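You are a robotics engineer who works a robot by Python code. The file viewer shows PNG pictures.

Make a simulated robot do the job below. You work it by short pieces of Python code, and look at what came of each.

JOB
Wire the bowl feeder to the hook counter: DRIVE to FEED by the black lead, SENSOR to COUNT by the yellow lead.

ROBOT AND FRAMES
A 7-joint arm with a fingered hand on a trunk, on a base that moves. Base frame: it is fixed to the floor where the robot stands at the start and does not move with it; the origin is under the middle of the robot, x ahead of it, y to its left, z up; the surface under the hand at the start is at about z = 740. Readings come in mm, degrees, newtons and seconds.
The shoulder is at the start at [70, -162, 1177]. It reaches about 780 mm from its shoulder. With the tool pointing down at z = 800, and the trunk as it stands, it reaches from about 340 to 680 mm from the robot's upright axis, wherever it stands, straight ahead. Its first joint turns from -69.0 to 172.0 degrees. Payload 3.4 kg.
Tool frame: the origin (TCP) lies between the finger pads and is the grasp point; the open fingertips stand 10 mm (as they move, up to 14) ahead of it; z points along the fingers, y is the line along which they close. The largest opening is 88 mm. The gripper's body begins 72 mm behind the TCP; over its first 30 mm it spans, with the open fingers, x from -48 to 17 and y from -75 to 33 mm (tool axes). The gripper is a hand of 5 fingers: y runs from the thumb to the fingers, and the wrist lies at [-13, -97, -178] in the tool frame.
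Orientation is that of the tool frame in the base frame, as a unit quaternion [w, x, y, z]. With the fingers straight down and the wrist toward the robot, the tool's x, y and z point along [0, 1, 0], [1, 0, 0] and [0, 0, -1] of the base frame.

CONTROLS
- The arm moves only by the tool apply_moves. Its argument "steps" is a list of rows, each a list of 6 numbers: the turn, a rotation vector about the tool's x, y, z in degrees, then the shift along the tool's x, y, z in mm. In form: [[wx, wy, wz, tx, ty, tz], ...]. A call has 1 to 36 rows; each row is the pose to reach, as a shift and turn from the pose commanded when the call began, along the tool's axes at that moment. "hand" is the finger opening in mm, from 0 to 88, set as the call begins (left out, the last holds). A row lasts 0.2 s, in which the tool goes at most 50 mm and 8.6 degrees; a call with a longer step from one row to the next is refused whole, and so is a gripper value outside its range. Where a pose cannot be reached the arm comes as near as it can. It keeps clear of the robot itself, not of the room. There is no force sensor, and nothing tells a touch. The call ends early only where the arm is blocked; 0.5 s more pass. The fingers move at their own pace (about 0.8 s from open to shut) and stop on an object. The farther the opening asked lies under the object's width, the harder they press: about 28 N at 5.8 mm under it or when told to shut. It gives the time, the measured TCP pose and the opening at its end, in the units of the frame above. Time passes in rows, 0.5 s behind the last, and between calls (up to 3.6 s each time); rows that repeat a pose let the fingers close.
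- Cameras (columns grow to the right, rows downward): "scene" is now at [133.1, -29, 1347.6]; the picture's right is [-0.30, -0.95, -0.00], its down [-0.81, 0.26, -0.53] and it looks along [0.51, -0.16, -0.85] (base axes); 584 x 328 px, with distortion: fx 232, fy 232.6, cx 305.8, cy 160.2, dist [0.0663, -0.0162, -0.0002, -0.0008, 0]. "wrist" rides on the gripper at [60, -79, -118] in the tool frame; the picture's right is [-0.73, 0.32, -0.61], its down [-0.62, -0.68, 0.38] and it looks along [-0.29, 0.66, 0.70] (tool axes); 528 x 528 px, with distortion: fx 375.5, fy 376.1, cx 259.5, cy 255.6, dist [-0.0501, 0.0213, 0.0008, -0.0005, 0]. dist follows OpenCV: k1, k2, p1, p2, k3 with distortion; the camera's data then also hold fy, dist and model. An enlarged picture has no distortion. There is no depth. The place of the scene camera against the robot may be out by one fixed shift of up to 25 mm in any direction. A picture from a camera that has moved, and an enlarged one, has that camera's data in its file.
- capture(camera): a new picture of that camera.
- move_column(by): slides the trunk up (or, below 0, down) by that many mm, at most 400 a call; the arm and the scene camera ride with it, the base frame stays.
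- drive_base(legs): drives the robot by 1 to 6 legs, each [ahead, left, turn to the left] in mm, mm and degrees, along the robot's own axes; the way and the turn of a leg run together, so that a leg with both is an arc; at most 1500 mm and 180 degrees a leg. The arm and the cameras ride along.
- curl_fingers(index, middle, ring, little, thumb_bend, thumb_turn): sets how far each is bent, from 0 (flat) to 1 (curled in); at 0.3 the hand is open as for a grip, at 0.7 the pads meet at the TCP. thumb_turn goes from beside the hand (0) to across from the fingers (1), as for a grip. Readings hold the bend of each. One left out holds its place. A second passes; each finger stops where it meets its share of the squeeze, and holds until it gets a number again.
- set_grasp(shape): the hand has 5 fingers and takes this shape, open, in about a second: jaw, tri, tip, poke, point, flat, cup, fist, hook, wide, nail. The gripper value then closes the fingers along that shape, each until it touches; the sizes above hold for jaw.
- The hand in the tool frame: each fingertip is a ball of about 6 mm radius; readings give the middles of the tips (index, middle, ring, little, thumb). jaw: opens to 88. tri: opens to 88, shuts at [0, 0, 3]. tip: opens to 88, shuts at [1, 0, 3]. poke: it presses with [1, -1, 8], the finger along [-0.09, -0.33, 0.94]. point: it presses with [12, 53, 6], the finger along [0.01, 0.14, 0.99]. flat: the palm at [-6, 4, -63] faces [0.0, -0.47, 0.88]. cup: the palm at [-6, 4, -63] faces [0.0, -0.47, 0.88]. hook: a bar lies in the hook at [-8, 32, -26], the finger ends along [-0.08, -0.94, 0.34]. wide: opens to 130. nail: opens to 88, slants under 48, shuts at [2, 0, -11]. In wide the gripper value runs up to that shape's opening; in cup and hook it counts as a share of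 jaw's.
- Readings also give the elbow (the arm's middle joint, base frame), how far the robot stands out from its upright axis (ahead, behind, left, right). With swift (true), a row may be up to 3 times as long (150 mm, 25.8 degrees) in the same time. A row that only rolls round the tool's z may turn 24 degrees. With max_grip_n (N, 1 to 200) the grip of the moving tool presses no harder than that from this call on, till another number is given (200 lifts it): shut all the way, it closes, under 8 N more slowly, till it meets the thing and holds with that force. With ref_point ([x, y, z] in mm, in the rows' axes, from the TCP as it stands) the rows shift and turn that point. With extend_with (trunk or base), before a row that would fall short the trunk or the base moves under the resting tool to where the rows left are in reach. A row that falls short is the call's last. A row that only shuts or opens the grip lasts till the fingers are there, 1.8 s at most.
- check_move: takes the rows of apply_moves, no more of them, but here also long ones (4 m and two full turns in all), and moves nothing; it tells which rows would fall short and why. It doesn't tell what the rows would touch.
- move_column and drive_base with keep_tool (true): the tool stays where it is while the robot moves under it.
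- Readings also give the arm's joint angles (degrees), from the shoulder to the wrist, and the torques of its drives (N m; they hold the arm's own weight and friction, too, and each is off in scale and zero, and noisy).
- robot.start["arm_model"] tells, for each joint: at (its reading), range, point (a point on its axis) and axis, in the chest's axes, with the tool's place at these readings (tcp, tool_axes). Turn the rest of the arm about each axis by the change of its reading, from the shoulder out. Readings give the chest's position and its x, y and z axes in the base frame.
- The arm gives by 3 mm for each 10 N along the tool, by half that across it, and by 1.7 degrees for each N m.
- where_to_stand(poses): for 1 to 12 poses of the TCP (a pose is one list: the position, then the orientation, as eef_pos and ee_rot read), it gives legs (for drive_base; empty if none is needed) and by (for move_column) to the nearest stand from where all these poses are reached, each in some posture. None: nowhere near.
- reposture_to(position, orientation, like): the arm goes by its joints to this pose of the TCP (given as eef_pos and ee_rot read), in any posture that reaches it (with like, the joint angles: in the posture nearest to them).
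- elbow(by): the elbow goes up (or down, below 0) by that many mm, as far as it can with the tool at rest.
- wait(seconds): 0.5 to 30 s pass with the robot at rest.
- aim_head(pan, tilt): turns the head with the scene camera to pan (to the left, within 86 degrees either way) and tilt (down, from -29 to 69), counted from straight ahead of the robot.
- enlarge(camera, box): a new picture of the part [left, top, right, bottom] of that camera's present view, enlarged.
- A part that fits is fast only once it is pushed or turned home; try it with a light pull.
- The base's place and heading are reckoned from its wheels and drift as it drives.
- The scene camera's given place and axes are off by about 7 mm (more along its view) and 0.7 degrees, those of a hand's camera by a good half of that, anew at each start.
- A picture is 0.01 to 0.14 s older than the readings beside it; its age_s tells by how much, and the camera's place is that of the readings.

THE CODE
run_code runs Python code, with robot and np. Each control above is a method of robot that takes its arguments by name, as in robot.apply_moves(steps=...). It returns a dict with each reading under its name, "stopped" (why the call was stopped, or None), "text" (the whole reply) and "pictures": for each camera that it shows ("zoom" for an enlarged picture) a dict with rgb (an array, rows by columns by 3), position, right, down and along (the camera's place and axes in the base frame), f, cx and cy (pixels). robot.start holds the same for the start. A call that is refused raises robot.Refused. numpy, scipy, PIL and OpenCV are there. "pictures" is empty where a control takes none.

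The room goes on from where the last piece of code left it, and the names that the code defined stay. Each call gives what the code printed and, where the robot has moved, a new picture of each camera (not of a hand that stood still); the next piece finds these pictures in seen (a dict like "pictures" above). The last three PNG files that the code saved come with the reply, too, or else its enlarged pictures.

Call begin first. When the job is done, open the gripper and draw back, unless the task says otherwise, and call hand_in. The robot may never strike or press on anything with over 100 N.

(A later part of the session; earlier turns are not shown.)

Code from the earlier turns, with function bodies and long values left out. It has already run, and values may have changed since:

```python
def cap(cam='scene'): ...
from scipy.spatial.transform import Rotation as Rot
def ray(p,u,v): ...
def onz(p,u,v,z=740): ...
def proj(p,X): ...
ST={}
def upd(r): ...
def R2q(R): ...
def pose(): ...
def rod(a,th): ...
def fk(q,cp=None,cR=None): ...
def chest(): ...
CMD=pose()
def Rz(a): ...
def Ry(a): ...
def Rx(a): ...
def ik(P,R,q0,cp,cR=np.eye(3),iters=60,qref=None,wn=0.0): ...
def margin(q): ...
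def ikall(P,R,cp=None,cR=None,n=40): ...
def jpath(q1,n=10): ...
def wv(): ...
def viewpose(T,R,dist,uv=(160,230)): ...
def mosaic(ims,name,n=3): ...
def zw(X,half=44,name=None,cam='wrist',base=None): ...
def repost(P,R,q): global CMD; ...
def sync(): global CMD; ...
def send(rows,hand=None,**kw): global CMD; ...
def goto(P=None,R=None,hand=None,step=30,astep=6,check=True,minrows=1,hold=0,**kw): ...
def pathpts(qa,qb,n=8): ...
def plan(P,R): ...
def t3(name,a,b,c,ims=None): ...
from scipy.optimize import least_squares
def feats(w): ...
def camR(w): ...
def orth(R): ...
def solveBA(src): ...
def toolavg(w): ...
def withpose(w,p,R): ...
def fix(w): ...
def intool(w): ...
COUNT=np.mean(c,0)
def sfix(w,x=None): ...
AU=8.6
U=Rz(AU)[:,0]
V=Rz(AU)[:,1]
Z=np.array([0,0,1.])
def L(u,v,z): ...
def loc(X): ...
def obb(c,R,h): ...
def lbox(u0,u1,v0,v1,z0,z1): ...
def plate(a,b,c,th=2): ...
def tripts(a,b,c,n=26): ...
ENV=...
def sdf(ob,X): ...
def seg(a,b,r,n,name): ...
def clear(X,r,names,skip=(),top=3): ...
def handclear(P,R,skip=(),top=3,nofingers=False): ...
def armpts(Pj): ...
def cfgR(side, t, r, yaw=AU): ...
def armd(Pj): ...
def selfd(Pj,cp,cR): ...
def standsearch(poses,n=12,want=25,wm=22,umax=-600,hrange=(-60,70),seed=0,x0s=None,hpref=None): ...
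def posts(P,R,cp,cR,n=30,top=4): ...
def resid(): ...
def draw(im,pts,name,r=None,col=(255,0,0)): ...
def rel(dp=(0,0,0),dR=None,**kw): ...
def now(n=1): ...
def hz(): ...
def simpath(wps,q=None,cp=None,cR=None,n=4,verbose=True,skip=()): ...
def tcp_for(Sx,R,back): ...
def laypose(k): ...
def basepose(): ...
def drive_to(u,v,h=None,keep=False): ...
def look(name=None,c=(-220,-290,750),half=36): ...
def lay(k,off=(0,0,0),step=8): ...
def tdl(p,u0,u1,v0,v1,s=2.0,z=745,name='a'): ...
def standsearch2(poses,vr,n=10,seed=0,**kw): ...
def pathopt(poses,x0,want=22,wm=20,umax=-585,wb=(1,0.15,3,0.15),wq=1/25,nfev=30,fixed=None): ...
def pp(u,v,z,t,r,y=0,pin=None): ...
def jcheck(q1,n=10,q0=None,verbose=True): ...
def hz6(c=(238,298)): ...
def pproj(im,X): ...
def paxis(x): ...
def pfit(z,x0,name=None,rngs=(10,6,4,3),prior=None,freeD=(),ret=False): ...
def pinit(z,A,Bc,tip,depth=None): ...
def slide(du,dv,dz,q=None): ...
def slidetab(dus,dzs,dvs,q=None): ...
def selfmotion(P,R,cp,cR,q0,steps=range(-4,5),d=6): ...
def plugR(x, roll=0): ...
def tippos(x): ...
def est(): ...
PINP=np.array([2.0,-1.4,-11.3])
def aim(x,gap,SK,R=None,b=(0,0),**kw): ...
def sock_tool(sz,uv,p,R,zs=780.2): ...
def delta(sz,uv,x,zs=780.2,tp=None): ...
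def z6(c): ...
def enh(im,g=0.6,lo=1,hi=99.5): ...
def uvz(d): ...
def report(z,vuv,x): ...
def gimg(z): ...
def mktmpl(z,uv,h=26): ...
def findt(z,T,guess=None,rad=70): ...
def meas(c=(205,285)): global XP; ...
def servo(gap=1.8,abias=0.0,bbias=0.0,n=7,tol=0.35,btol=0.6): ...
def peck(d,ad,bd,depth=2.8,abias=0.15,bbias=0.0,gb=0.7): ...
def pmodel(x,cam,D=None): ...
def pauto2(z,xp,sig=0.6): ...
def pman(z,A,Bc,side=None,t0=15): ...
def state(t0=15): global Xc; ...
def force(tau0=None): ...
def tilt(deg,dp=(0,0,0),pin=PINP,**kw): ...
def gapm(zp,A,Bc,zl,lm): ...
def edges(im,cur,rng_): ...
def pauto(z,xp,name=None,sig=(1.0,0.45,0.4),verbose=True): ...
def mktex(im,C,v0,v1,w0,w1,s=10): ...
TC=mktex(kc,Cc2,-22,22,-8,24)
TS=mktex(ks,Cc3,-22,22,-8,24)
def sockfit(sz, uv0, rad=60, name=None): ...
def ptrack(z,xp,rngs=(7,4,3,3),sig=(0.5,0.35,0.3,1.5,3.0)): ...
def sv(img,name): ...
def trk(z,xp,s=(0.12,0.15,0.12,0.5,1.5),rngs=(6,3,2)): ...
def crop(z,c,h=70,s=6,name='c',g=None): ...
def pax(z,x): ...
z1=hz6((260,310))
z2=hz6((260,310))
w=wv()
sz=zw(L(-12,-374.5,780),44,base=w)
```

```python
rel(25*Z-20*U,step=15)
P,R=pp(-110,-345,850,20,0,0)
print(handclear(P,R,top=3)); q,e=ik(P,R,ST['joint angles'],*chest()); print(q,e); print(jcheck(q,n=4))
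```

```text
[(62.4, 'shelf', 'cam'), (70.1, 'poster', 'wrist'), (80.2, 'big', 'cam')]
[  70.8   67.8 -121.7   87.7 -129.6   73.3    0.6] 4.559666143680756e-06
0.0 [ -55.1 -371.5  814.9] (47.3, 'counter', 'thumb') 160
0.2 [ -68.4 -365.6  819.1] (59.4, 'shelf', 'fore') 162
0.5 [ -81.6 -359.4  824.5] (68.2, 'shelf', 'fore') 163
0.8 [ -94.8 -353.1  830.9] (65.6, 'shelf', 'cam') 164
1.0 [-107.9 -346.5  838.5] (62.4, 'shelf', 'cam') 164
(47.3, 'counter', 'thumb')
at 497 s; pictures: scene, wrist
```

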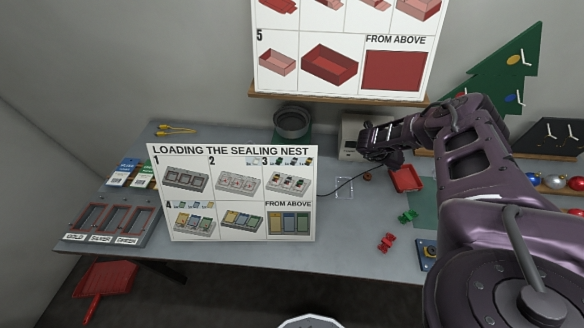

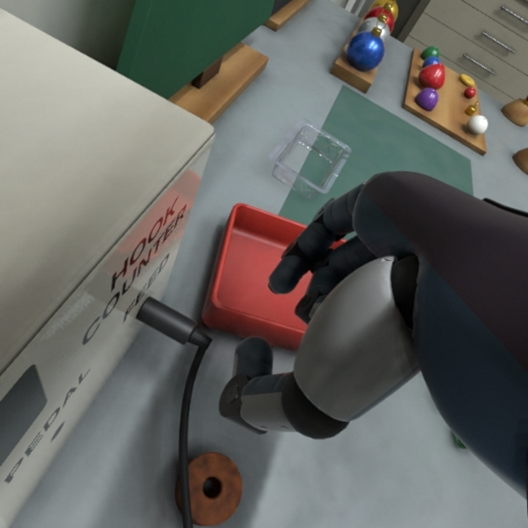

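```python
P,R=pp(-85,-330,815,20,0,0)
print(handclear(P,R,top=3)); q,e=ik(P,R,ST['joint angles'],*chest()); print(q,e,jcheck(q,n=4,verbose=False))
goto(P,R,step=20,hold=1)
w=wv(); print(proj(w,COUNT))
sz=zw(L(-5,-253,780),44,base=w); sv(enh(sz['rgb']),'s'); SC1=sz
sz=zw(L(-15,-374,780),44,base=w); sv(enh(sz['rgb']),'s2')
```

```text
[(51.4, 'spool', 'thumb'), (53.9, 'tray', 'thumb'), (56.4, 'poster', 'wrist')]
[  65.4   58.9 -120.6   73.  -125.5   67.2   -2.4] 1.9925824590122576e-06 (47.3, 'counter', 'thumb')
[[-90.5 445.7]]
at 498 s; pictures: scene, wrist, s.png, s2.png
```

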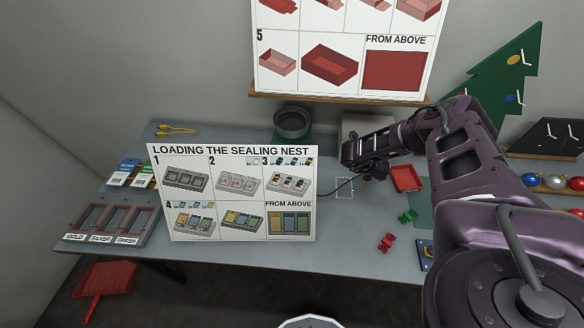

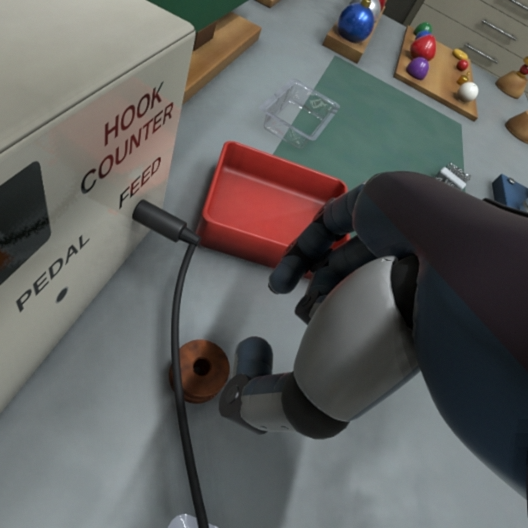

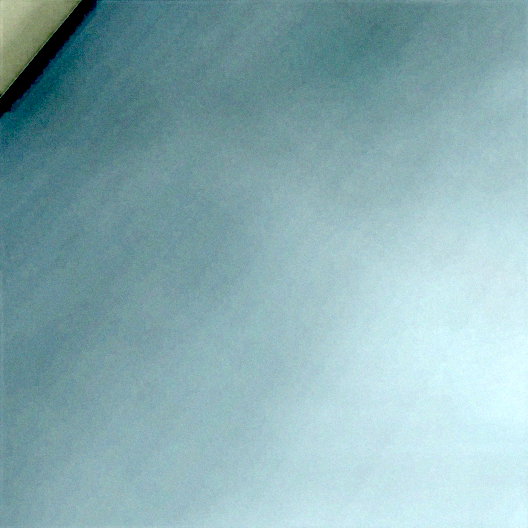

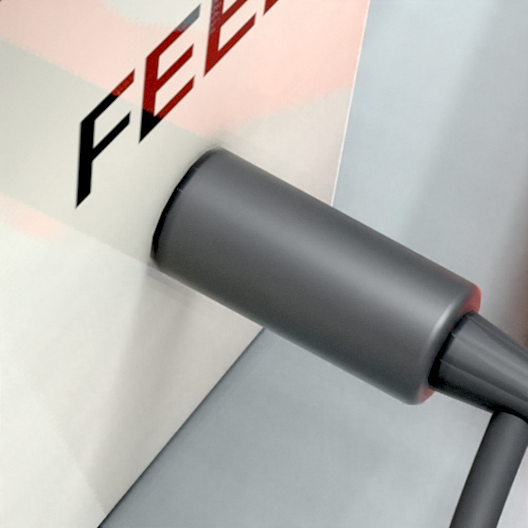

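```python
print(TC['img'].shape,TC['v1'],TC['w1'],TS['img'].shape,TS['v1'],TS['w1'])
sv(TC['img'].astype(np.uint8) if TC['img'].max()>2 else (TC['img']*255).astype(np.uint8),'tc'); sv(TS['img'].astype(np.uint8) if TS['img'].max()>2 else (TS['img']*255).astype(np.uint8),'ts')
rel(40*Z-30*V,step=20)
slidetab([0,-50,-100,-150,-200,-250,-300],[0],[0])
```

```text
(320, 440, 3) 22 24 (320, 440, 3) 22 24
dz 0 du 0  52s
dz 0 du -50  72s
dz 0 du -100  95g
dz 0 du -150  95g
dz 0 du -200  83k
dz 0 du -250  80k
dz 0 du -300  88k
at 499 s; pictures: scene, wrist, tc.png, ts.png
```

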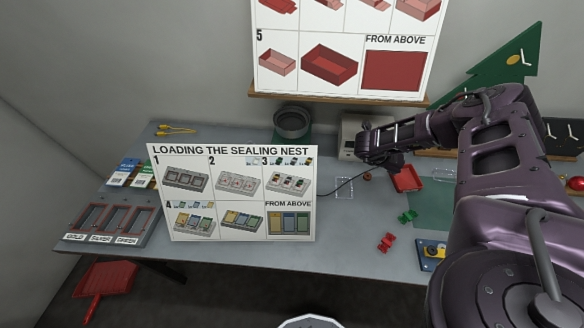

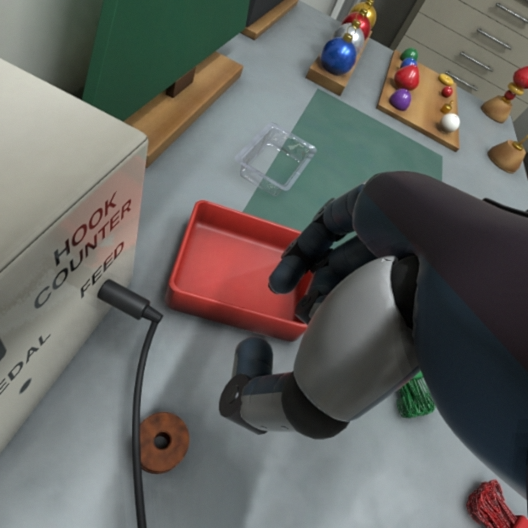

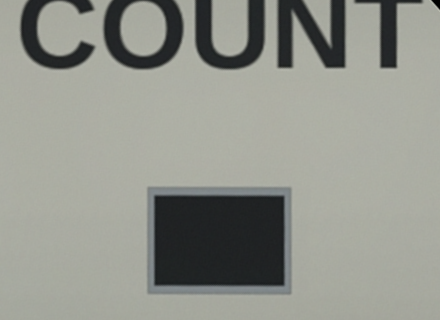

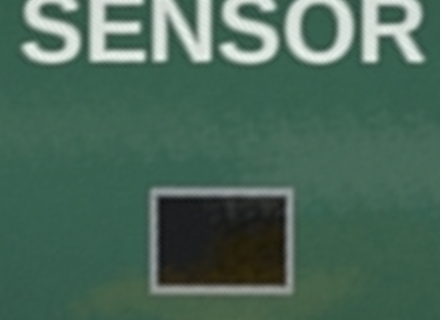

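```python
print(loc(np.array([569,927,745.])),loc(np.array([535,920,745.])),loc(np.array([575,784,745.])))
bu,bv,bh=basepose()
drive_to(bu-120,bv)
slidetab([0],[0,60,120,170],[0,100,200,300,400,500,600])
```

```text
[108.9 512.5 745. ] [ 74.2 510.7 745. ] [ 93.5 370.2 745. ]
base [-823.1 -180.3   40. ] tcp [-202.  -357.2  843.4] [70.2, 68.2, -119.6, 82.8, -128.8, 71.2, -4.3]
dz 0 du 0  98g  14p -18p -21p -15p -23p -28p
dz 60 du 0 107s  35p -10p -10p -17p -13p -14p
dz 120 du 0 110s  82p   9p   2p  -5p -10p -10p
dz 170 du 0 130s  93p  35p  27p  20p  14p  10p
at 501 s; pictures: scene, wrist
```

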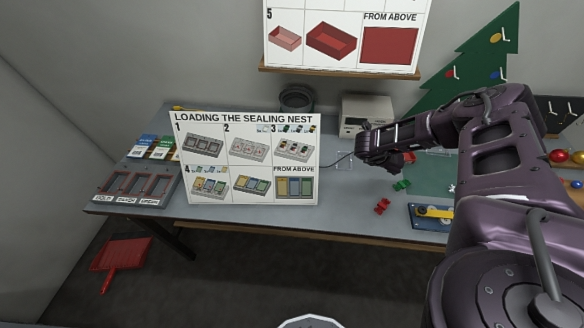

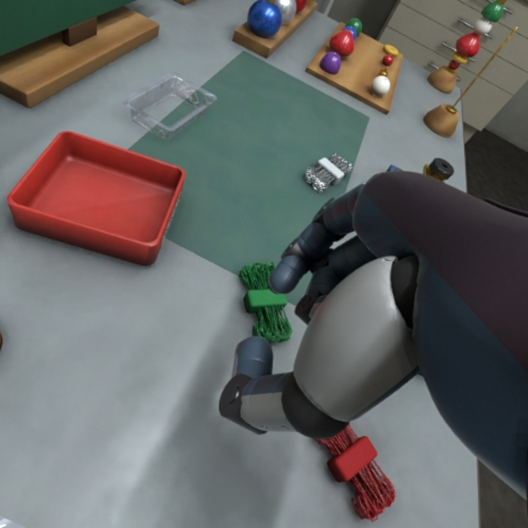

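```python
ps=[pp(74,495,744,t,0,90) for t in (5,)]+[pp(109,495,744,5,0,90),pp(74,495,900,5,0,90)]
x0s=[]
for h in (20,35,50):
    for cz in (1100,1250):
        x=np.r_[-5.95,4.2,h/30,cz/100]
        qs=ikall(*ps[0],L(-595,420,cz),Rz(AU+h),n=15)
        for q in qs[:1]: x0s.append(np.r_[x,np.tile(q,3)/30]); print(h,cz,q,margin(q))
out=standsearch(ps,x0s=x0s,umax=-590)
```

```text
20 1100 [  78.3   25.2 -111.7   60.6   51.8  -43.7   84.7] 35.298675913836604
35 1100 [ 51.7  48.1 -65.6  75.7  33.2 -59.   73.9] 21.970048170777936
35 1250 [  57.6   27.7 -113.9   33.7   48.7  -22.8   92.7] 31.661014359687954
50 1100 [ 26.1  65.7 -41.3  85.1  33.3 -58.   77.5] 22.956861769985032
50 1250 [ 17.9  30.9  -1.6  50.8   8.6 -40.9  46. ] 40.09660898327426
1.3 base [-597.3  610.4 1119.5] head 42 q [ 30.2  79.6 -64.   80.2  43.8 -30.5  74.6] mg 33 [(25.0, 'poster', 'upper'), (263.0, 'shelf', 'upper')] elb [-202.4  347.2 1056.9]
1.5 base [-590.4  523.8 1114. ] head 25 q [  83.6   45.8 -125.3   75.1   45.   -34.2   94.9] mg 22 [(24.8, 'poster', 'upper'), (223.0, 'shelf', 'upper')] elb [-165.4  320.  1072.5]
1.5 base [-591.   458.6 1124.8] head 34 q [  81.    49.7 -123.3   76.2   41.8  -38.3  101.9] mg 24 [(24.8, 'poster', 'upper'), (201.0, 'shelf', 'upper')] elb [-143.4  304.8 1076. ]
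1.5 base [-593.1  616.6 1124.7] head 32 q [ 62.   69.4 -97.4  77.2  44.2 -30.4  76.3] mg 28 [(25.1, 'poster', 'upper'), (260.9, 'shelf', 'upper')] elb [-200.2  346.  1058.9]
at 501 s; pictures: none, as the robot has not moved
```

```python
upd(robot.move_column(by=150)); sync(); print(ST['chest position'],loc(CMD[0]))
for h,cz in [(40,1200),(45,1220),(40,1160),(50,1200),(45,1180)]:
    cp,cR=L(-598,430,cz),Rz(AU+h)
    for q0 in ([40,40,-50,55,25,-40,65],):
        sm=selfmotion(*ps[1],cp,cR,q0,steps=range(-10,11),d=10)
        for k in sorted(sm)[::3]:
            q=sm[k]; Pj=fk(q,cp,cR)[2]; print(h,cz,q.round(),round(margin(q)),clear(*armpts(Pj),top=1),round(selfd(Pj,cp,cR)))
```

```text
[-247.1, 101.9, 1411.9] [-201.7 -357.   992.9]
40 1200 [  71.   35. -141.   42.   65.  -16.   99.] 6 [(83.6, 'poster', 'upper')] 142
40 1200 [  63.   40. -111.   42.   55.  -25.   85.] 36 [(52.5, 'poster', 'upper')] 142
40 1200 [ 52.  41. -81.  42.  43. -32.  72.] 40 [(23.0, 'poster', 'upper')] 136
40 1200 [ 42.  38. -51.  42.  31. -38.  58.] 40 [(6.5, 'poster', 'upper')] 126
40 1200 [ 36.  30. -21.  42.  17. -42.  43.] 39 [(18.4, 'poster', 'upper')] 112
40 1200 [ 35.  20.   8.  42.   1. -44.  26.] 37 [(51.1, 'poster', 'upper')] 97
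40 1200 [ 39.  10.  38.  42. -16. -43.   8.] 33 [(91.3, 'poster', 'upper')] 87
45 1220 [  66.   39. -139.   39.   62.  -14.  103.] 8 [(96.2, 'poster', 'upper')] 143
45 1220 [  58.   44. -110.   39.   54.  -22.   87.] 37 [(67.5, 'poster', 'upper')] 142
45 1220 [ 48.  44. -80.  39.  44. -28.  74.] 37 [(40.5, 'poster', 'upper')] 136
45 1220 [ 38.  41. -50.  39.  32. -34.  60.] 37 [(22.5, 'poster', 'upper')] 127
45 1220 [ 32.  34. -20.  39.  19. -38.  45.] 37 [(26.3, 'poster', 'upper')] 114
45 1220 [ 31.  25.  10.  39.   4. -40.  28.] 37 [(54.4, 'poster', 'upper')] 100
45 1220 [ 36.  15.  40.  39. -13. -39.   9.] 37 [(92.7, 'poster', 'upper')] 92
40 1160 [  80.   41. -140.   55.   57.  -22.  103.] 7 [(68.7, 'poster', 'upper')] 153
40 1160 [  68.   47. -110.   55.   50.  -32.   87.] 37 [(30.4, 'poster', 'upper')] 152
40 1160 [ 55.  47. -80.  55.  42. -40.  74.] 41 [(-4.8, 'poster', 'upper')] 146
40 1160 [ 42.  43. -50.  55.  31. -46.  61.] 35 [(-21.5, 'poster', 'upper')] 134
40 1160 [ 34.  34. -21.  55.  18. -52.  45.] 29 [(-2.0, 'poster', 'upper')] 116
40 1160 [ 32.  21.   9.  55.   2. -55.  26.] 26 [(41.5, 'poster', 'upper')] 94
40 1160 [ 38.   8.  39.  55. -16. -53.   5.] 28 [(96.9, 'poster', 'upper')] 81
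50 1200 [  73.   48. -145.   51.   45.  -15.  123.] 2 [(106.4, 'wall', 'fore')] 155
50 1200 [  62.   54. -117.   51.   47.  -23.  101.] 30 [(74.7, 'poster', 'upper')] 154
50 1200 [ 49.  55. -87.  51.  42. -30.  85.] 49 [(42.0, 'poster', 'upper')] 150
50 1200 [ 35.  53. -57.  51.  36. -36.  71.] 45 [(10.8, 'poster', 'upper')] 141
50 1200 [ 25.  46. -27.  51.  26. -42.  56.] 39 [(-2.6, 'poster', 'upper')] 126
50 1200 [ 22.  34.   3.  51.  13. -46.  37.] 35 [(25.1, 'poster', 'upper')] 107
50 1200 [ 27.  21.  32.  51.  -2. -48.  15.] 33 [(78.2, 'poster', 'upper')] 90
45 1180 [  75.   46. -138.   54.   52.  -20.  108.] 9 [(82.3, 'poster', 'upper')] 155
45 1180 [  63.   51. -108.   54.   48.  -29.   91.] 39 [(46.3, 'poster', 'upper')] 153
45 1180 [ 50.  52. -78.  54.  41. -36.  77.] 45 [(12.4, 'poster', 'upper')] 147
45 1180 [ 37.  48. -48.  54.  32. -42.  64.] 39 [(-13.6, 'poster', 'upper')] 136
45 1180 [ 29.  38. -19.  54.  20. -48.  48.] 33 [(-1.4, 'poster', 'upper')] 119
45 1180 [ 28.  25.  11.  54.   5. -52.  28.] 29 [(40.7, 'poster', 'upper')] 97
45 1180 [ 34.  13.  41.  54. -12. -50.   6.] 31 [(98.3, 'poster', 'upper')] 84
at 503 s; pictures: scene, wrist
```

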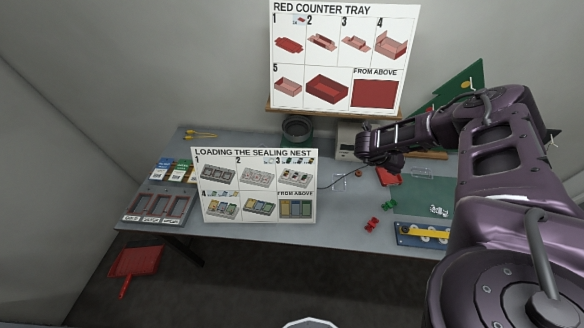

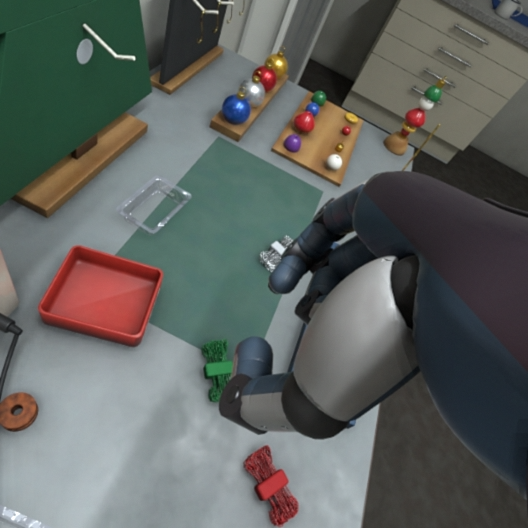

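```python
cp,cR=L(-598,430,1412),Rz(AU+40)
P,R=pp(20,495,1085,5,0,90)
q,e=ik(P,R,[62,55,-112,60,50,-25,90],cp,cR); print(q,e,margin(q))
sm=selfmotion(P,R,cp,cR,q,steps=range(-3,4),d=10)
for k in sorted(sm): print(sm[k].round(),round(margin(sm[k])))
QC=q; print(jcheck(QC))
```

```text
[  77.4   64.4 -106.4   98.5   37.1  -57.7  100.6] 5.238440648013392e-06 23.29553246169597
[  98.   58. -136.   99.   39.  -49.  114.] 11
[  91.   61. -126.   99.   39.  -53.  109.] 21
[  85.   63. -116.   98.   38.  -55.  104.] 26
[  77.   64. -106.   98.   37.  -58.  101.] 23
[ 70.  65. -96.  98.  36. -60.  97.] 21
[ 63.  65. -86.  98.  35. -62.  94.] 19
[ 55.  65. -76.  98.  34. -64.  90.] 17
0.0 [-201.9 -357.6  992.3] (120.1, 'shelf', 'cam') 164
0.1 [-229.4 -291.2  969.6] (125.2, 'shelf', 'cam') 164
0.2 [-247.6 -220.5  969.9] (84.0, 'poster', 'thumb') 164
0.3 [-252.4 -155.5  988.7] (62.3, 'poster', 'thumb') 165
0.4 [-243.7 -104.2 1018.2] (62.5, 'poster', 'thumb') 165
0.5 [-224.9  -71.  1049.5] (66.0, 'poster', 'thumb') 165
0.6 [-202.   -56.7 1074.7] (73.5, 'poster', 'thumb') 165
0.7 [-182.1  -58.8 1088.9] (79.5, 'poster', 'thumb') 165
0.8 [-172.3  -73.  1090.8] (81.8, 'poster', 'thumb') 165
0.9 [-178.2  -93.9 1083.3] (82.1, 'poster', 'thumb') 165
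1.0 [-202.6 -116.9 1072.2] (74.5, 'poster', 'index') 166
(62.3, 'poster', 'thumb')
at 503 s; pictures: none, as the robot has not moved
```

```python
P,R=pp(-235,-370,1065,10,0,0)
q,e=ik(P,R,ST['joint angles'],*chest()); print(q,e,margin(q))
simpath([(P,R)])
```

```text
[  90.8   77.6 -130.5   94.6 -119.8   80.6  -17. ] 4.5315596169718634e-07 0.41273667443618933
[ 361.2    1.5 1053.3] e 0.0 mg 0 [  89.8   77.8 -129.3   94.6 -120.    80.9  -17.1] (128.4, 'shelf', 'cam') self 167
at 503 s; pictures: none, as the robot has not moved
```

```python
P,R=pp(-205,-350,1060,15,18,0)
q=simpath([(P,R)])
QC=np.array([80,66,-108,98,37,-58,101.])
P2,R2=pp(-205,-115,1110,8,-10,90); QC,e=ik(P2,R2,QC,*chest()); print(QC,e,margin(QC))
print(jcheck(QC,q0=q))
```

```text
[ 388.3   29.5 1048.5] e 0.0 mg 11 [  78.1   82.8 -112.7   90.9 -116.9   64.9  -21.5] (127.5, 'shelf', 'cam') self 165
[  78.3   67.3 -107.9  106.6   22.5  -61.8  111.2] 7.630426725907642e-07 19.17920190695594
0.0 [-204.  -347.8 1048.5] (137.4, 'shelf', 'thumb') 165
0.1 [-213.6 -271.5 1043.9] (137.1, 'poster', 'thumb') 166
0.2 [-219.2 -203.5 1056. ] (105.1, 'poster', 'thumb') 166
0.3 [-218.5 -148.5 1078.2] (91.0, 'poster', 'index') 166
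0.4 [-211.8 -108.9 1103.1] (104.7, 'poster', 'index') 166
0.5 [-200.7  -84.1 1124.1] (120.6, 'poster', 'index') 167
0.6 [-188.6  -72.7 1137.1] (126.9, 'poster', 'thumb') 167
0.7 [-179.1  -72.2 1139.8] (124.9, 'poster', 'thumb') 167
0.8 [-176.   -80.3 1132.4] (119.0, 'poster', 'thumb') 167
0.9 [-182.8  -95.2 1117.4] (112.7, 'poster', 'thumb') 167
1.0 [-201.5 -115.4 1098.8] (101.8, 'poster', 'index') 166
(91.0, 'poster', 'index')
at 503 s; pictures: none, as the robot has not moved
```

```python
goto(P,R,step=25)
r=repost(P2,R2,QC); print(ST['joint angles'],loc(pose()[0]),ST['chest position'],r.get('stopped'))
slidetab([0,100,200],[0],[0,100,200,300,400,500,610])
upd(robot.aim_head(pan=20,tilt=52)); print({k:v for k,v in ST.items() if 'out' in k or 'stand' in k})
```

```text
[81.4, 67.1, -111.4, 107.1, 23.1, -61.8, 112.3] [-201.5 -114.8 1098.9] [-246.6, 102.3, 1409.4] None
dz 0 du 0 101p  99p  98p  97p  96p 128p 206p
dz 0 du 100  35b  35b  52b 104s 111p 152p 228p
dz 0 du 200 -13b -13b -13b  85b 130w 130w 130w
{'stands out': [556.0, 261.0, 261.0, 509.0], "joints allow a turn about the tool's z of": [90.0, -50.0]}
at 509 s; pictures: scene, wrist
```

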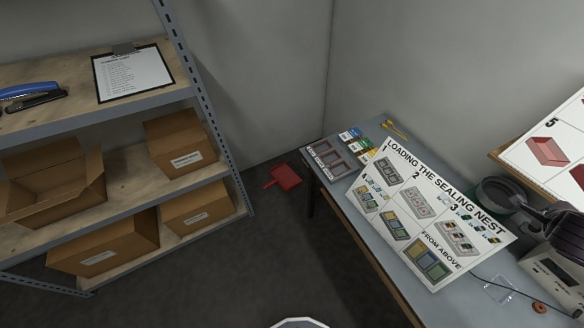

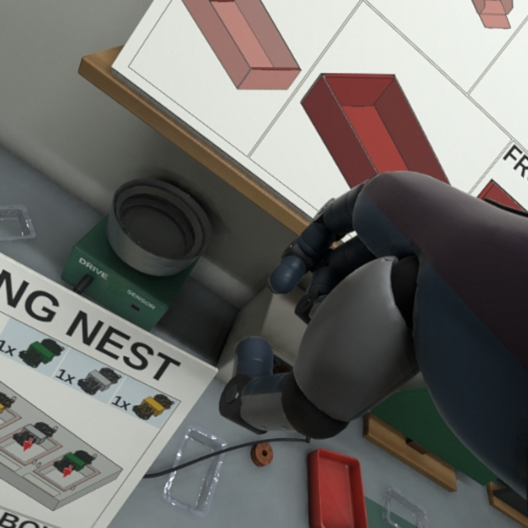

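```python
s=sfix(cap())
for uv in [(252,215),(92,294)]: print(loc(onz(s,*uv,0)))
print(loc(onz(s,312,217,0)),loc(onz(s,265,187,0)),loc(onz(s,290,190,0)))
zw(L(-10,-30,780),44,base=wv(),name='s');
```

```text
[-687.6  759.6    0. ]
[-1650.7   772.4     0. ]
[-317.9  526.3    0. ] [-510.3  929.     0. ] [-351.8  805.5    0. ]
at 509 s; pictures: s.png
```

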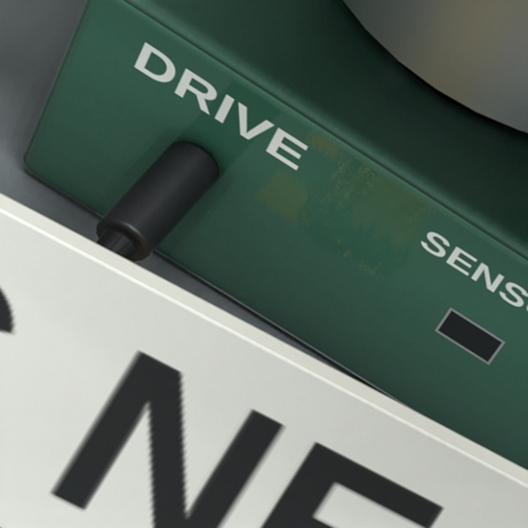

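```python
drive_to(-823,410)
drive_to(-660,410)
upd(robot.aim_head(pan=-30,tilt=45))
s=sfix(cap()); zw(L(90,460,745),27,cam='scene',base=s,name='s'); tdl(s,-400,170,100,650,1.6,name='a');
```

```text
base [-821.5  410.2   39.8] tcp [-200.   472.5 1098.8] [81.4, 67.2, -111.4, 106.9, 23.2, -61.5, 112.1]
base [-655.1  413.6   39.8] tcp [ -34.3  475.3 1097.4] [81.4, 67.2, -111.4, 106.9, 23.2, -61.6, 112.1]
at 516 s; pictures: scene, wrist, s.png, a.png
```

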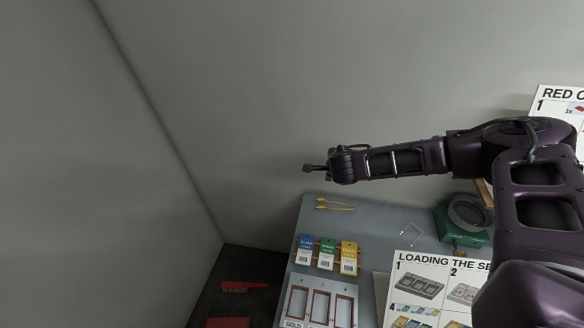

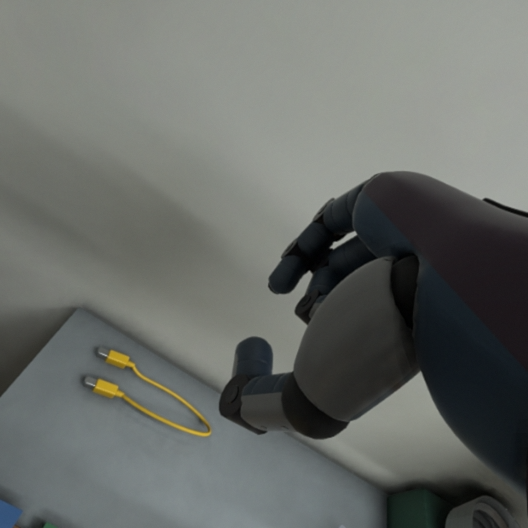

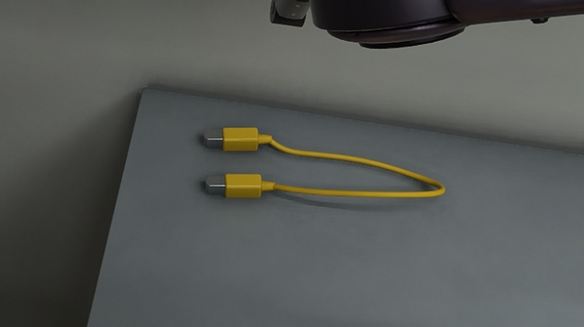

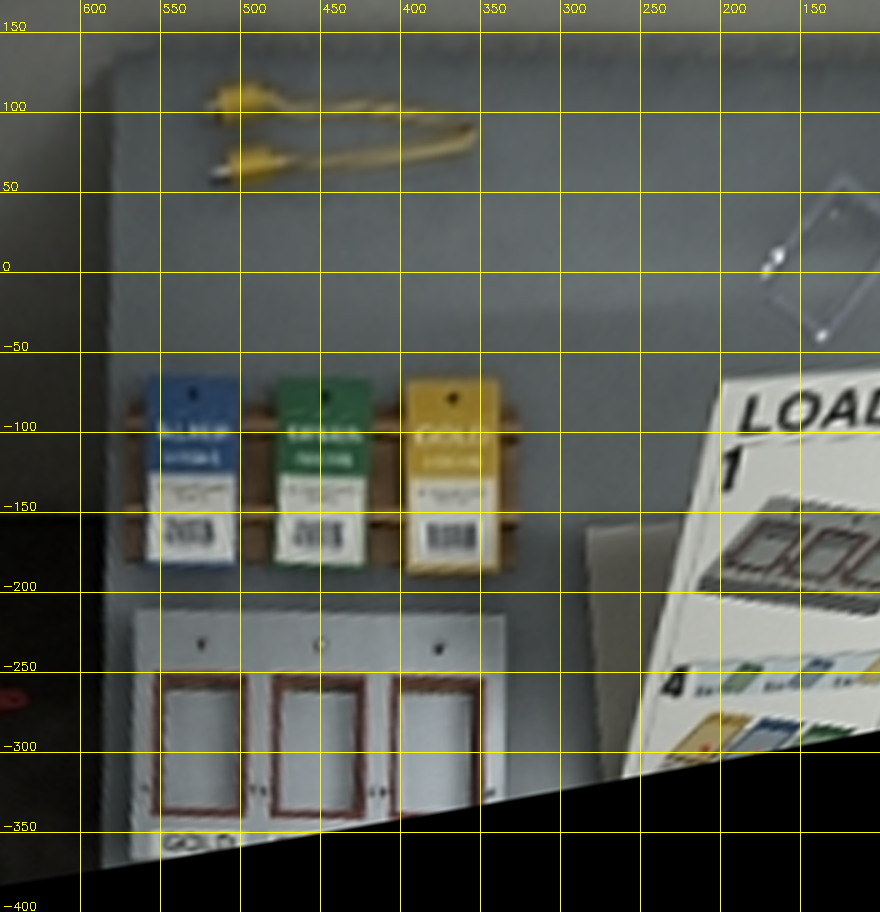

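```python
drive_to(-606,420,45)
slidetab([0],[0,-60,-120,-180],[0])
print(loc(CMD[0]))
```

```text
base [-604.3  419.6   44.9] tcp [   9.8  535.9 1098.1] [81.4, 67.2, -111.4, 106.8, 23.2, -61.5, 112.0]
dz 0 du 0 118w
dz -60 du 0 118w
dz -120 du 0 118w
dz -180 du 0 118w
[   9.8  535.9 1098.1]
at 518 s; pictures: scene, wrist
```

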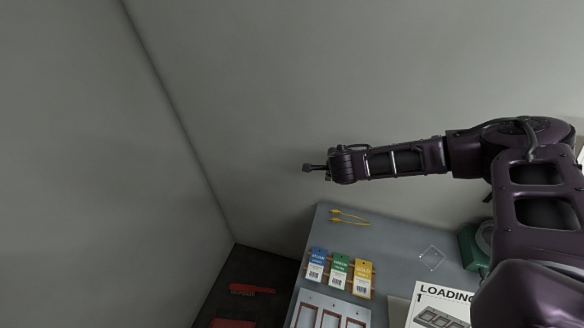

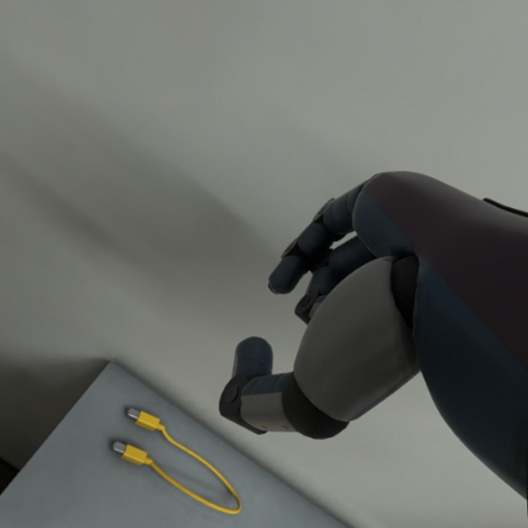

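```python
upd(robot.move_column(by=-180)); sync(); print(ST['chest position'],loc(CMD[0]))
P,R=pp(60,470,800,5,0,90)
q=simpath([(P,R),pp(67,490,746,10,0,90),pp(105,490,746,10,0,90)])
```

```text
[-122.8, 729.2, 1230.1] [ 10.1 536.9 918.8]
[528.6 876.9 788.4] e 0.0 mg 26 [  68.5   58.7 -116.3   72.8   33.2  -35.2  109.5] (51.5, 'table', 'thumb') self 160
[532.4 898.7 734.3] e 0.0 mg 31 [  58.5   49.  -113.1   54.7   29.7  -23.1  116.8] (-2.5, 'table', 'thumb') self 148
[570.  904.4 734.3] e 0.0 mg 17 [  60.8   39.1 -129.7   32.9   69.4   -9.4   91.8] (-2.5, 'table', 'thumb') self 138
at 521 s; pictures: scene, wrist
```

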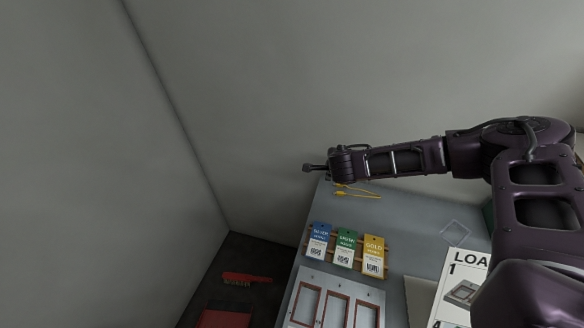

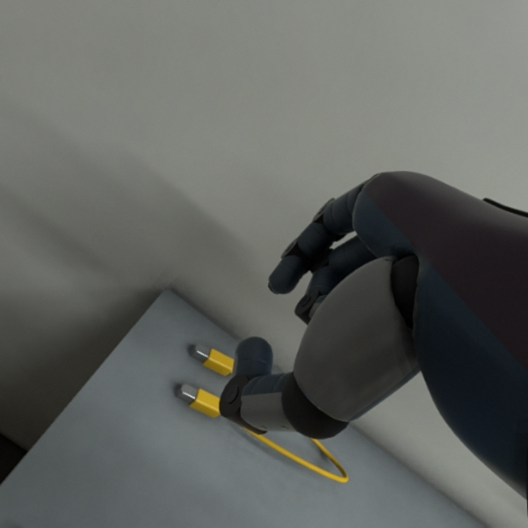

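```python
P,R=pp(45,465,790,8,0,90)
simpath([(P,R)])
goto(P,R,step=20,hold=1); print(ST['joint angles'],ST['chest position'])
w=wv(); YA1=zw(L(67,500,746),50,base=w); YB1=zw(L(105,500,746),50,base=w); sv(enh(YA1['rgb'],0.8),'s'); sv(enh(YB1['rgb'],0.8),'s2'); WY1=w
```

```text
[514.5 870.3 778.3] e 0.0 mg 26 [  65.8   60.5 -115.5   75.8   26.   -33.7  117.6] (41.5, 'table', 'thumb') self 160
[64.3, 60.5, -113.4, 75.5, 26.1, -33.9, 116.3] [-121.2, 728.2, 1232.6]
at 523 s; pictures: scene, wrist, s.png, s2.png
```

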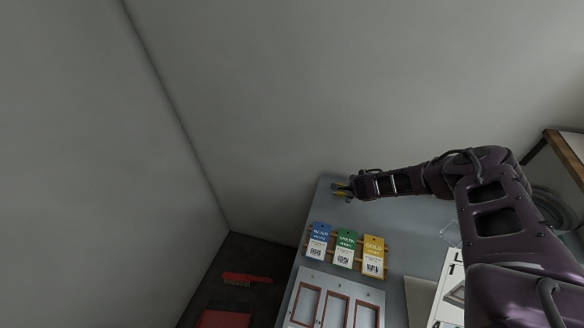

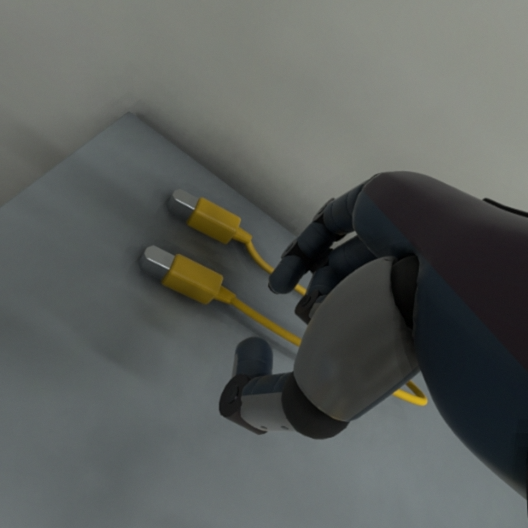

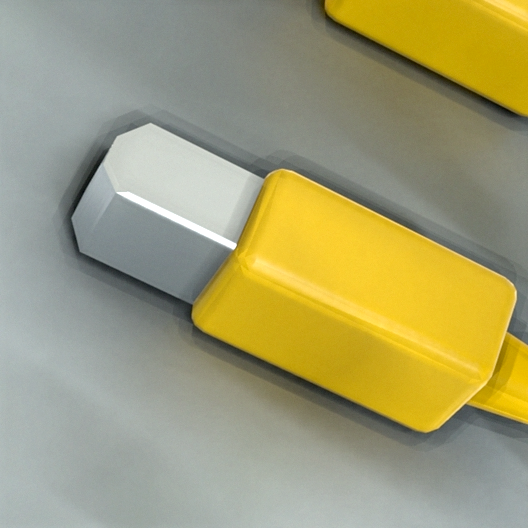

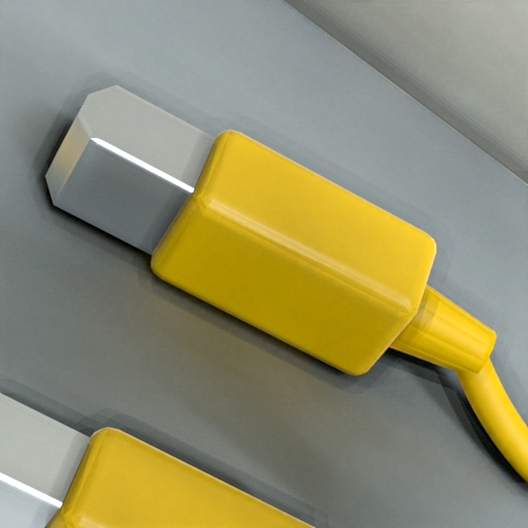

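```python
for a in [(85,475,800,8,10,90),(95,490,810,0,0,90),(40,500,790,-10,-10,90),(60,490,800,0,0,65)]:
    print(a); simpath([pp(*a)])
```

```text
(85, 475, 800, 8, 10, 90)
[550.5 885.9 788.3] e 0.0 mg 22 [  72.5   52.  -124.7   54.5   79.6  -23.2   73. ] (35.8, 'wall', 'index') self 158
(95, 490, 810, 0, 0, 90)
[560.4 900.9 798.5] e 0.0 mg 28 [  71.5   50.4 -119.2   59.4   48.   -35.1   95.3] (27.5, 'wall', 'index') self 157
(40, 500, 790, -10, -10, 90)
[506.7 900.9 779.4] e 0.0 mg 21 [  65.9   47.9 -116.2   73.8   24.7  -59.9  113.9] (36.5, 'table', 'thumb') self 152
(60, 490, 800, 0, 0, 65)
[524.9 895.1 788.5] e 0.0 mg 23 [  67.9   47.6 -112.1   64.2   47.2  -57.6  116.7] (44.5, 'table', 'thumb') self 153
at 523 s; pictures: none, as the robot has not moved
```

```python
goto(*pp(70,490,815,10,8,90),step=20,hold=1); print(ST['joint angles'])
w=wv(); YA2=zw(L(67,500,746),48,base=w); YB2=zw(L(105,500,746),48,base=w); WY2=w
goto(*pp(45,520,800,-8,-8,85),step=20,hold=1); print(ST['joint angles'])
w=wv(); YA3=zw(L(67,500,746),48,base=w); YB3=zw(L(105,500,746),48,base=w); WY3=w
mosaic([enh(a['rgb'],0.8) for a in (YA2,YB2,YA3,YB3)],'m',2)
```

```text
[75.7, 55.9, -123.4, 66.2, 59.6, -26.7, 91.9]
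[72.1, 44.1, -122.5, 71.1, 34.6, -59.1, 115.4]
at 526 s; pictures: scene, wrist, m.png
```

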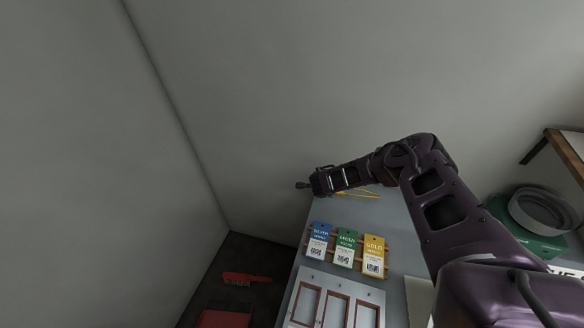

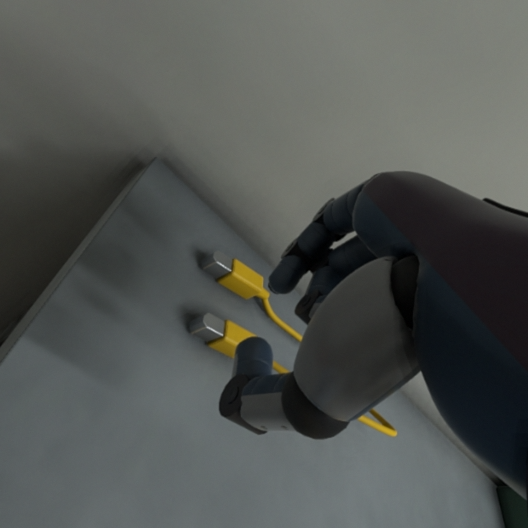

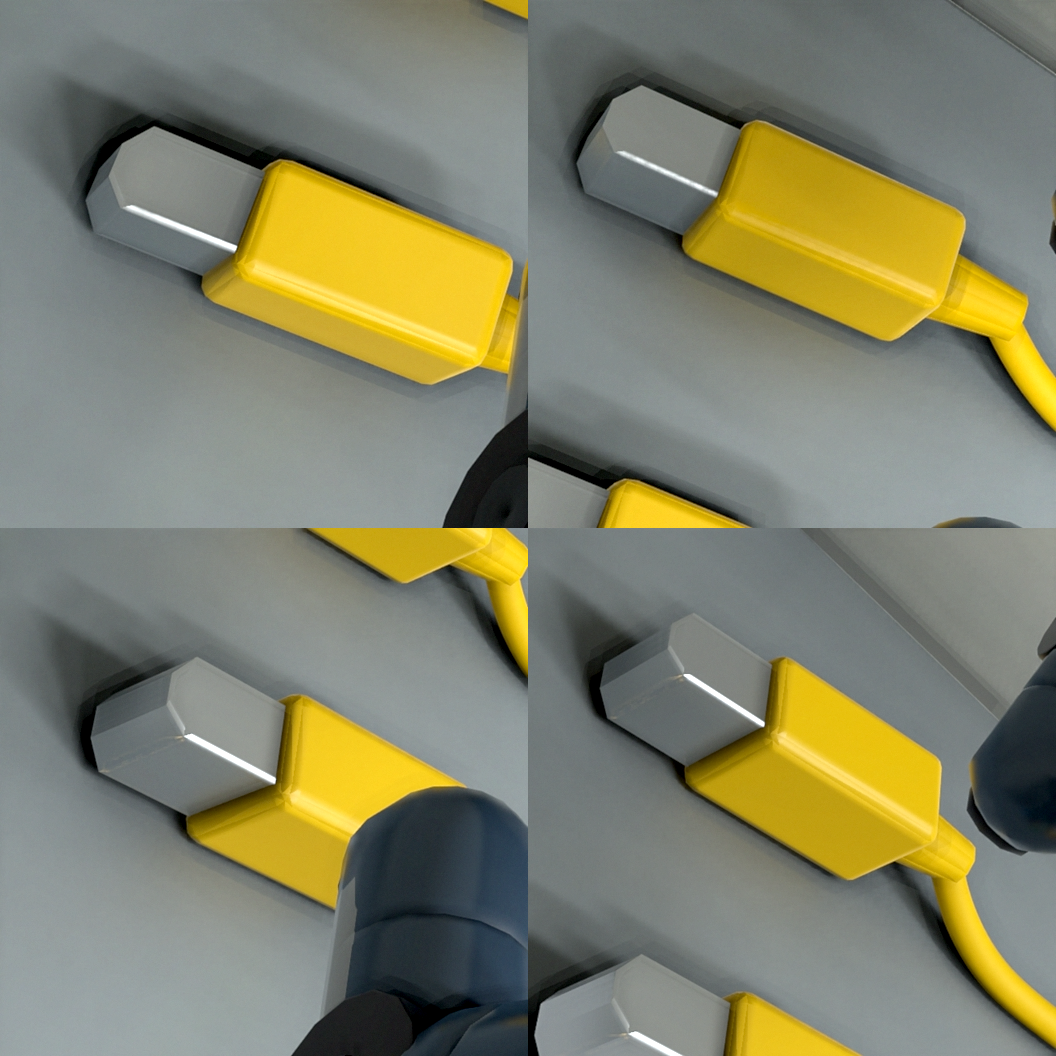

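```python
obs={'ntF':[(119,193),(127,207),(185,208)],'ntR':[(236,247),(237,250),(275,253)],'ftF':[(150,124),(155,127),(196,130)],'ftR':[(264,178),(264,169),(285,177)],'nbF':[(80,252),(94,231),(98,243)],'nbR':[(193,303),(204,275),(188,287)]}
ims=[YA1,YA2,YA3]
def tri_n(ims,uvs):
    A=np.zeros((3,3)); b=np.zeros(3); rays=[]
    for im,uv in zip(ims,uvs):
        o,w_=ray(im,*uv); w_=w_/np.linalg.norm(w_); M=np.eye(3)-np.outer(w_,w_); A+=M; b+=M@o; rays.append((o,M))
    X=np.linalg.solve(A,b); return X,[round(float(np.linalg.norm(M@(X-o))),2) for o,M in rays]
PT={}
for k,uv in obs.items():
    X,r=tri_n(ims,uv); PT[k]=X; print(k,loc(X),r)
for a,b in [('ntF','ftF'),('ntR','ftR'),('ntF','nbF'),('ntR','nbR'),('ntF','ntR')]: print(a,b,np.linalg.norm(PT[a]-PT[b]).round(2),uvz(PT[a]-PT[b]))
print([loc(i['position']) for i in ims])
```

```text
ntF [ 62.5 514.  751.1] [0.76, 0.7, 0.44]
ntR [ 64.3 503.3 751.3] [0.75, 0.72, 0.44]
ftF [ 70.2 515.6 751.2] [0.75, 0.75, 0.45]
ftR [ 72.  504.8 751.5] [0.79, 0.86, 0.48]
nbF [ 62.3 514.4 739.4] [0.81, 0.86, 0.47]
nbR [ 64.2 503.4 739.4] [0.69, 0.64, 0.4]
ntF ftF 7.81 [-7.6 -1.6 -0.1]
ntR ftR 7.84 [-7.7 -1.5 -0.2]
ntF nbF 11.7 [ 0.2 -0.4 11.7]
ntR nbR 11.89 [ 0.1 -0.1 11.9]
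ntF ntR 10.92 [-1.8 10.8 -0.2]
[array([-32.6, 505.8, 901.9]), array([  9.1, 528.5, 939.3]), array([-38.5, 599.8, 885. ])]
at 526 s; pictures: none, as the robot has not moved
```

```python
a=crop(YA3,(160,205),105,2.5 if False else 3,name=None); b=crop(YB3,(140,150),105,3,name=None); c_=crop(YA2,(150,195),105,3,name=None); d_=crop(YB1,(120,165),105,3,name=None)
sv(np.vstack([np.hstack([a,b]),np.hstack([c_,d_])]),'m')
```

```text
at 526 s; pictures: m.png
```

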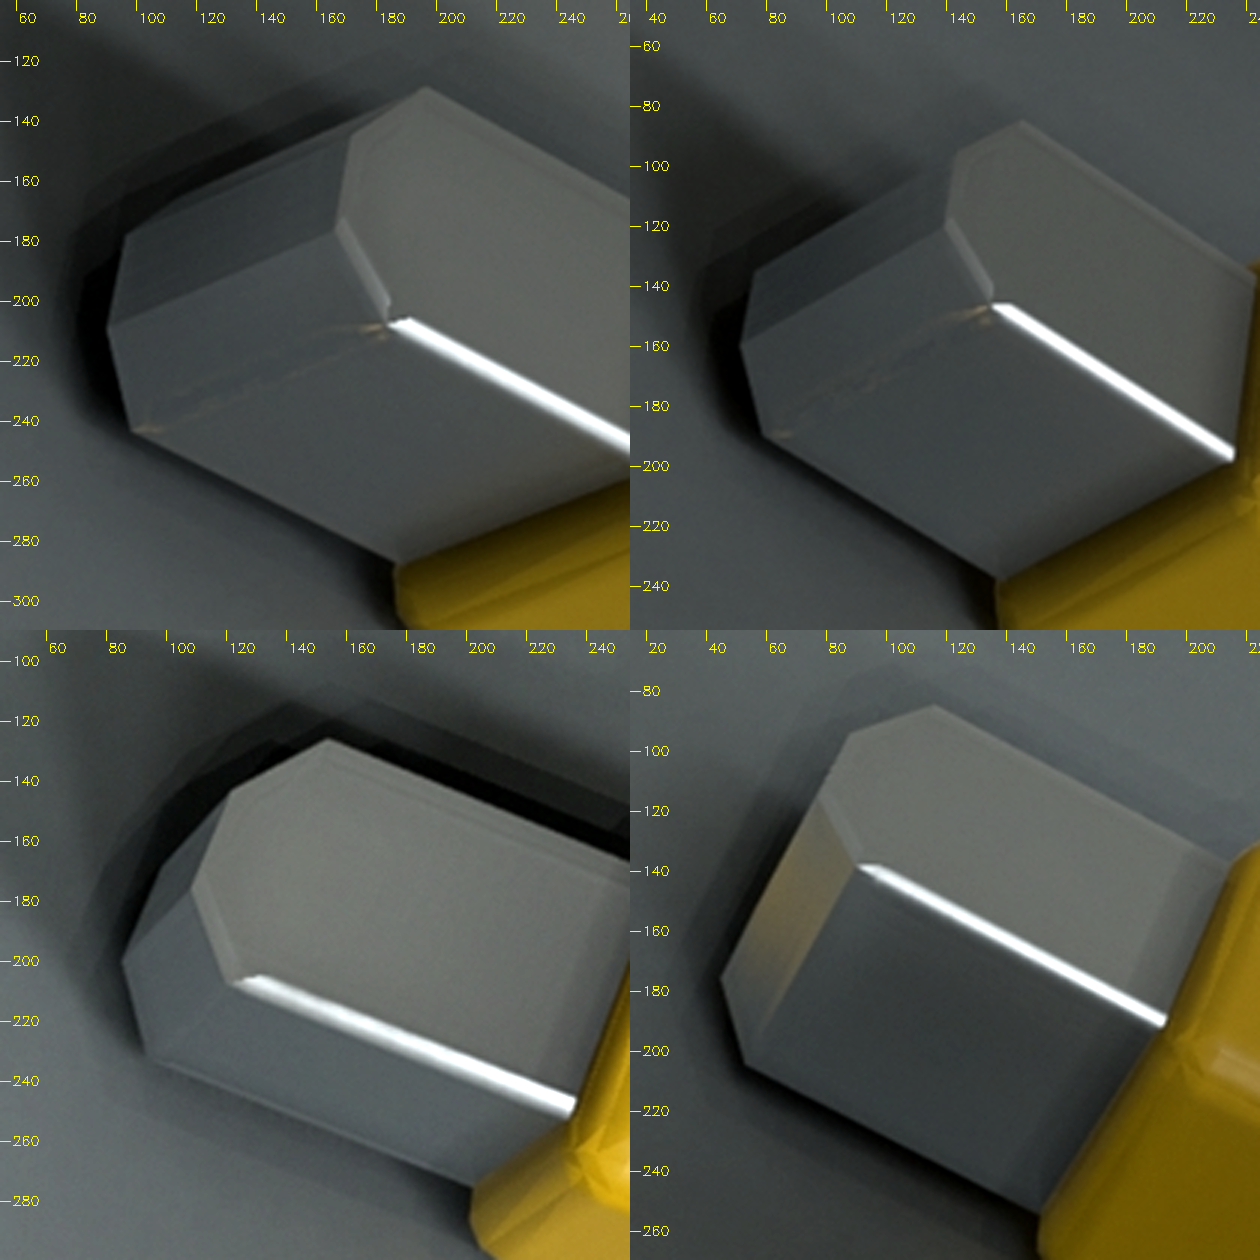

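```python
YD=dict(a=6.0,b=4.0,Ln=11.0,lc=2.2,ia=0.6,ib=2.0,A=8.0,B=6.0,Lb=25.0,rho=1.5)
# plug frame: x to tip, y wide direction (here up), z narrow (here: x=+V,y=+Z -> z=+U far side)
def npts(D):
    a,b,Ln,lc,ia,ib=[D[k] for k in ('a','b','Ln','lc','ia','ib')]
    return dict(ntF=(Ln,a,-b),ntR=(0,a,-b),ftF=(Ln,a,b),nbF=(Ln,-a,-b),nbR=(0,-a,-b),tn=(Ln+lc,a-ia,-b+ib),tf=(Ln+lc,a-ia,b-ib),bn=(Ln+lc,-a+ia,-b+ib),bf=(Ln+lc,-a+ia,b-ib))
OB=[(fix(YA3),dict(ntF=(184,208),ntR=(275,253),ftF=(196.5,128.5),nbF=(98,243.5),nbR=(187,287),tn=(166,176),tf=(171,145),bn=(90,210),bf=(97,178))),
    (fix(YA2),dict(ntF=(123,208),ntR=(236,251),ftF=(154,125.5),nbF=(94,231),nbR=(203,275),tn=(108.5,175.5),tf=(122,143),bn=(85,200),bf=(99,167))),
    (fix(YA1),dict(ntF=(117,193),ntR=(236,248),ftF=(150,123),nbF=(80,252),nbR=(193,303)))]
ks=['b','Ln','lc','ia','ib']; R0_=np.c_[V,Z,np.cross(V,Z)]
def res(x):
    D={**YD,**dict(zip(ks,x[:5]))}; N=npts(D); R=Rot.from_rotvec(x[5:8]).as_matrix()@R0_; r=[]
    for i,(im,o) in enumerate(OB):
        p=x[8+3*i:11+3*i]; r.append((pproj(im,np.array([p+R@np.array(N[k]) for k in o]))-np.array(list(o.values()))).ravel())
    return np.concatenate(r)
s=least_squares(res,np.r_[[YD[k] for k in ks],0,0,0,np.tile(L(68,504,748),3)])
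print(dict(zip(ks,s.x[:5].round(2))),np.degrees(s.x[5:8]),np.sqrt(np.mean(s.fun**2)))
for i in range(3): print(loc(s.x[8+3*i:11+3*i]))
for k,uv in obs.items(): X,r=tri_n([fix(i) for i in ims],uv); print(k,loc(X),r)
```

```text
{'b': np.float64(4.02), 'Ln': np.float64(11.19), 'lc': np.float64(2.04), 'ia': np.float64(0.73), 'ib': np.float64(2.39)} [ 0.4  0.1 10. ] 0.5608885570723364
[ 66.1 504.3 745.5]
[ 66.5 505.4 747.4]
[ 65.6 504.7 745.7]
ntF [ 60.7 514.7 751.2] [0.5, 0.84, 0.58]
ntR [ 62.6 503.9 751.4] [0.44, 0.83, 0.56]
ftF [ 68.4 516.3 751.3] [0.45, 0.87, 0.6]
ftR [ 70.3 505.4 751.5] [0.46, 0.97, 0.65]
nbF [ 60.5 515.1 739.5] [0.51, 0.96, 0.6]
nbR [ 62.4 504.  739.4] [0.41, 0.76, 0.52]
at 526 s; pictures: none, as the robot has not moved
```

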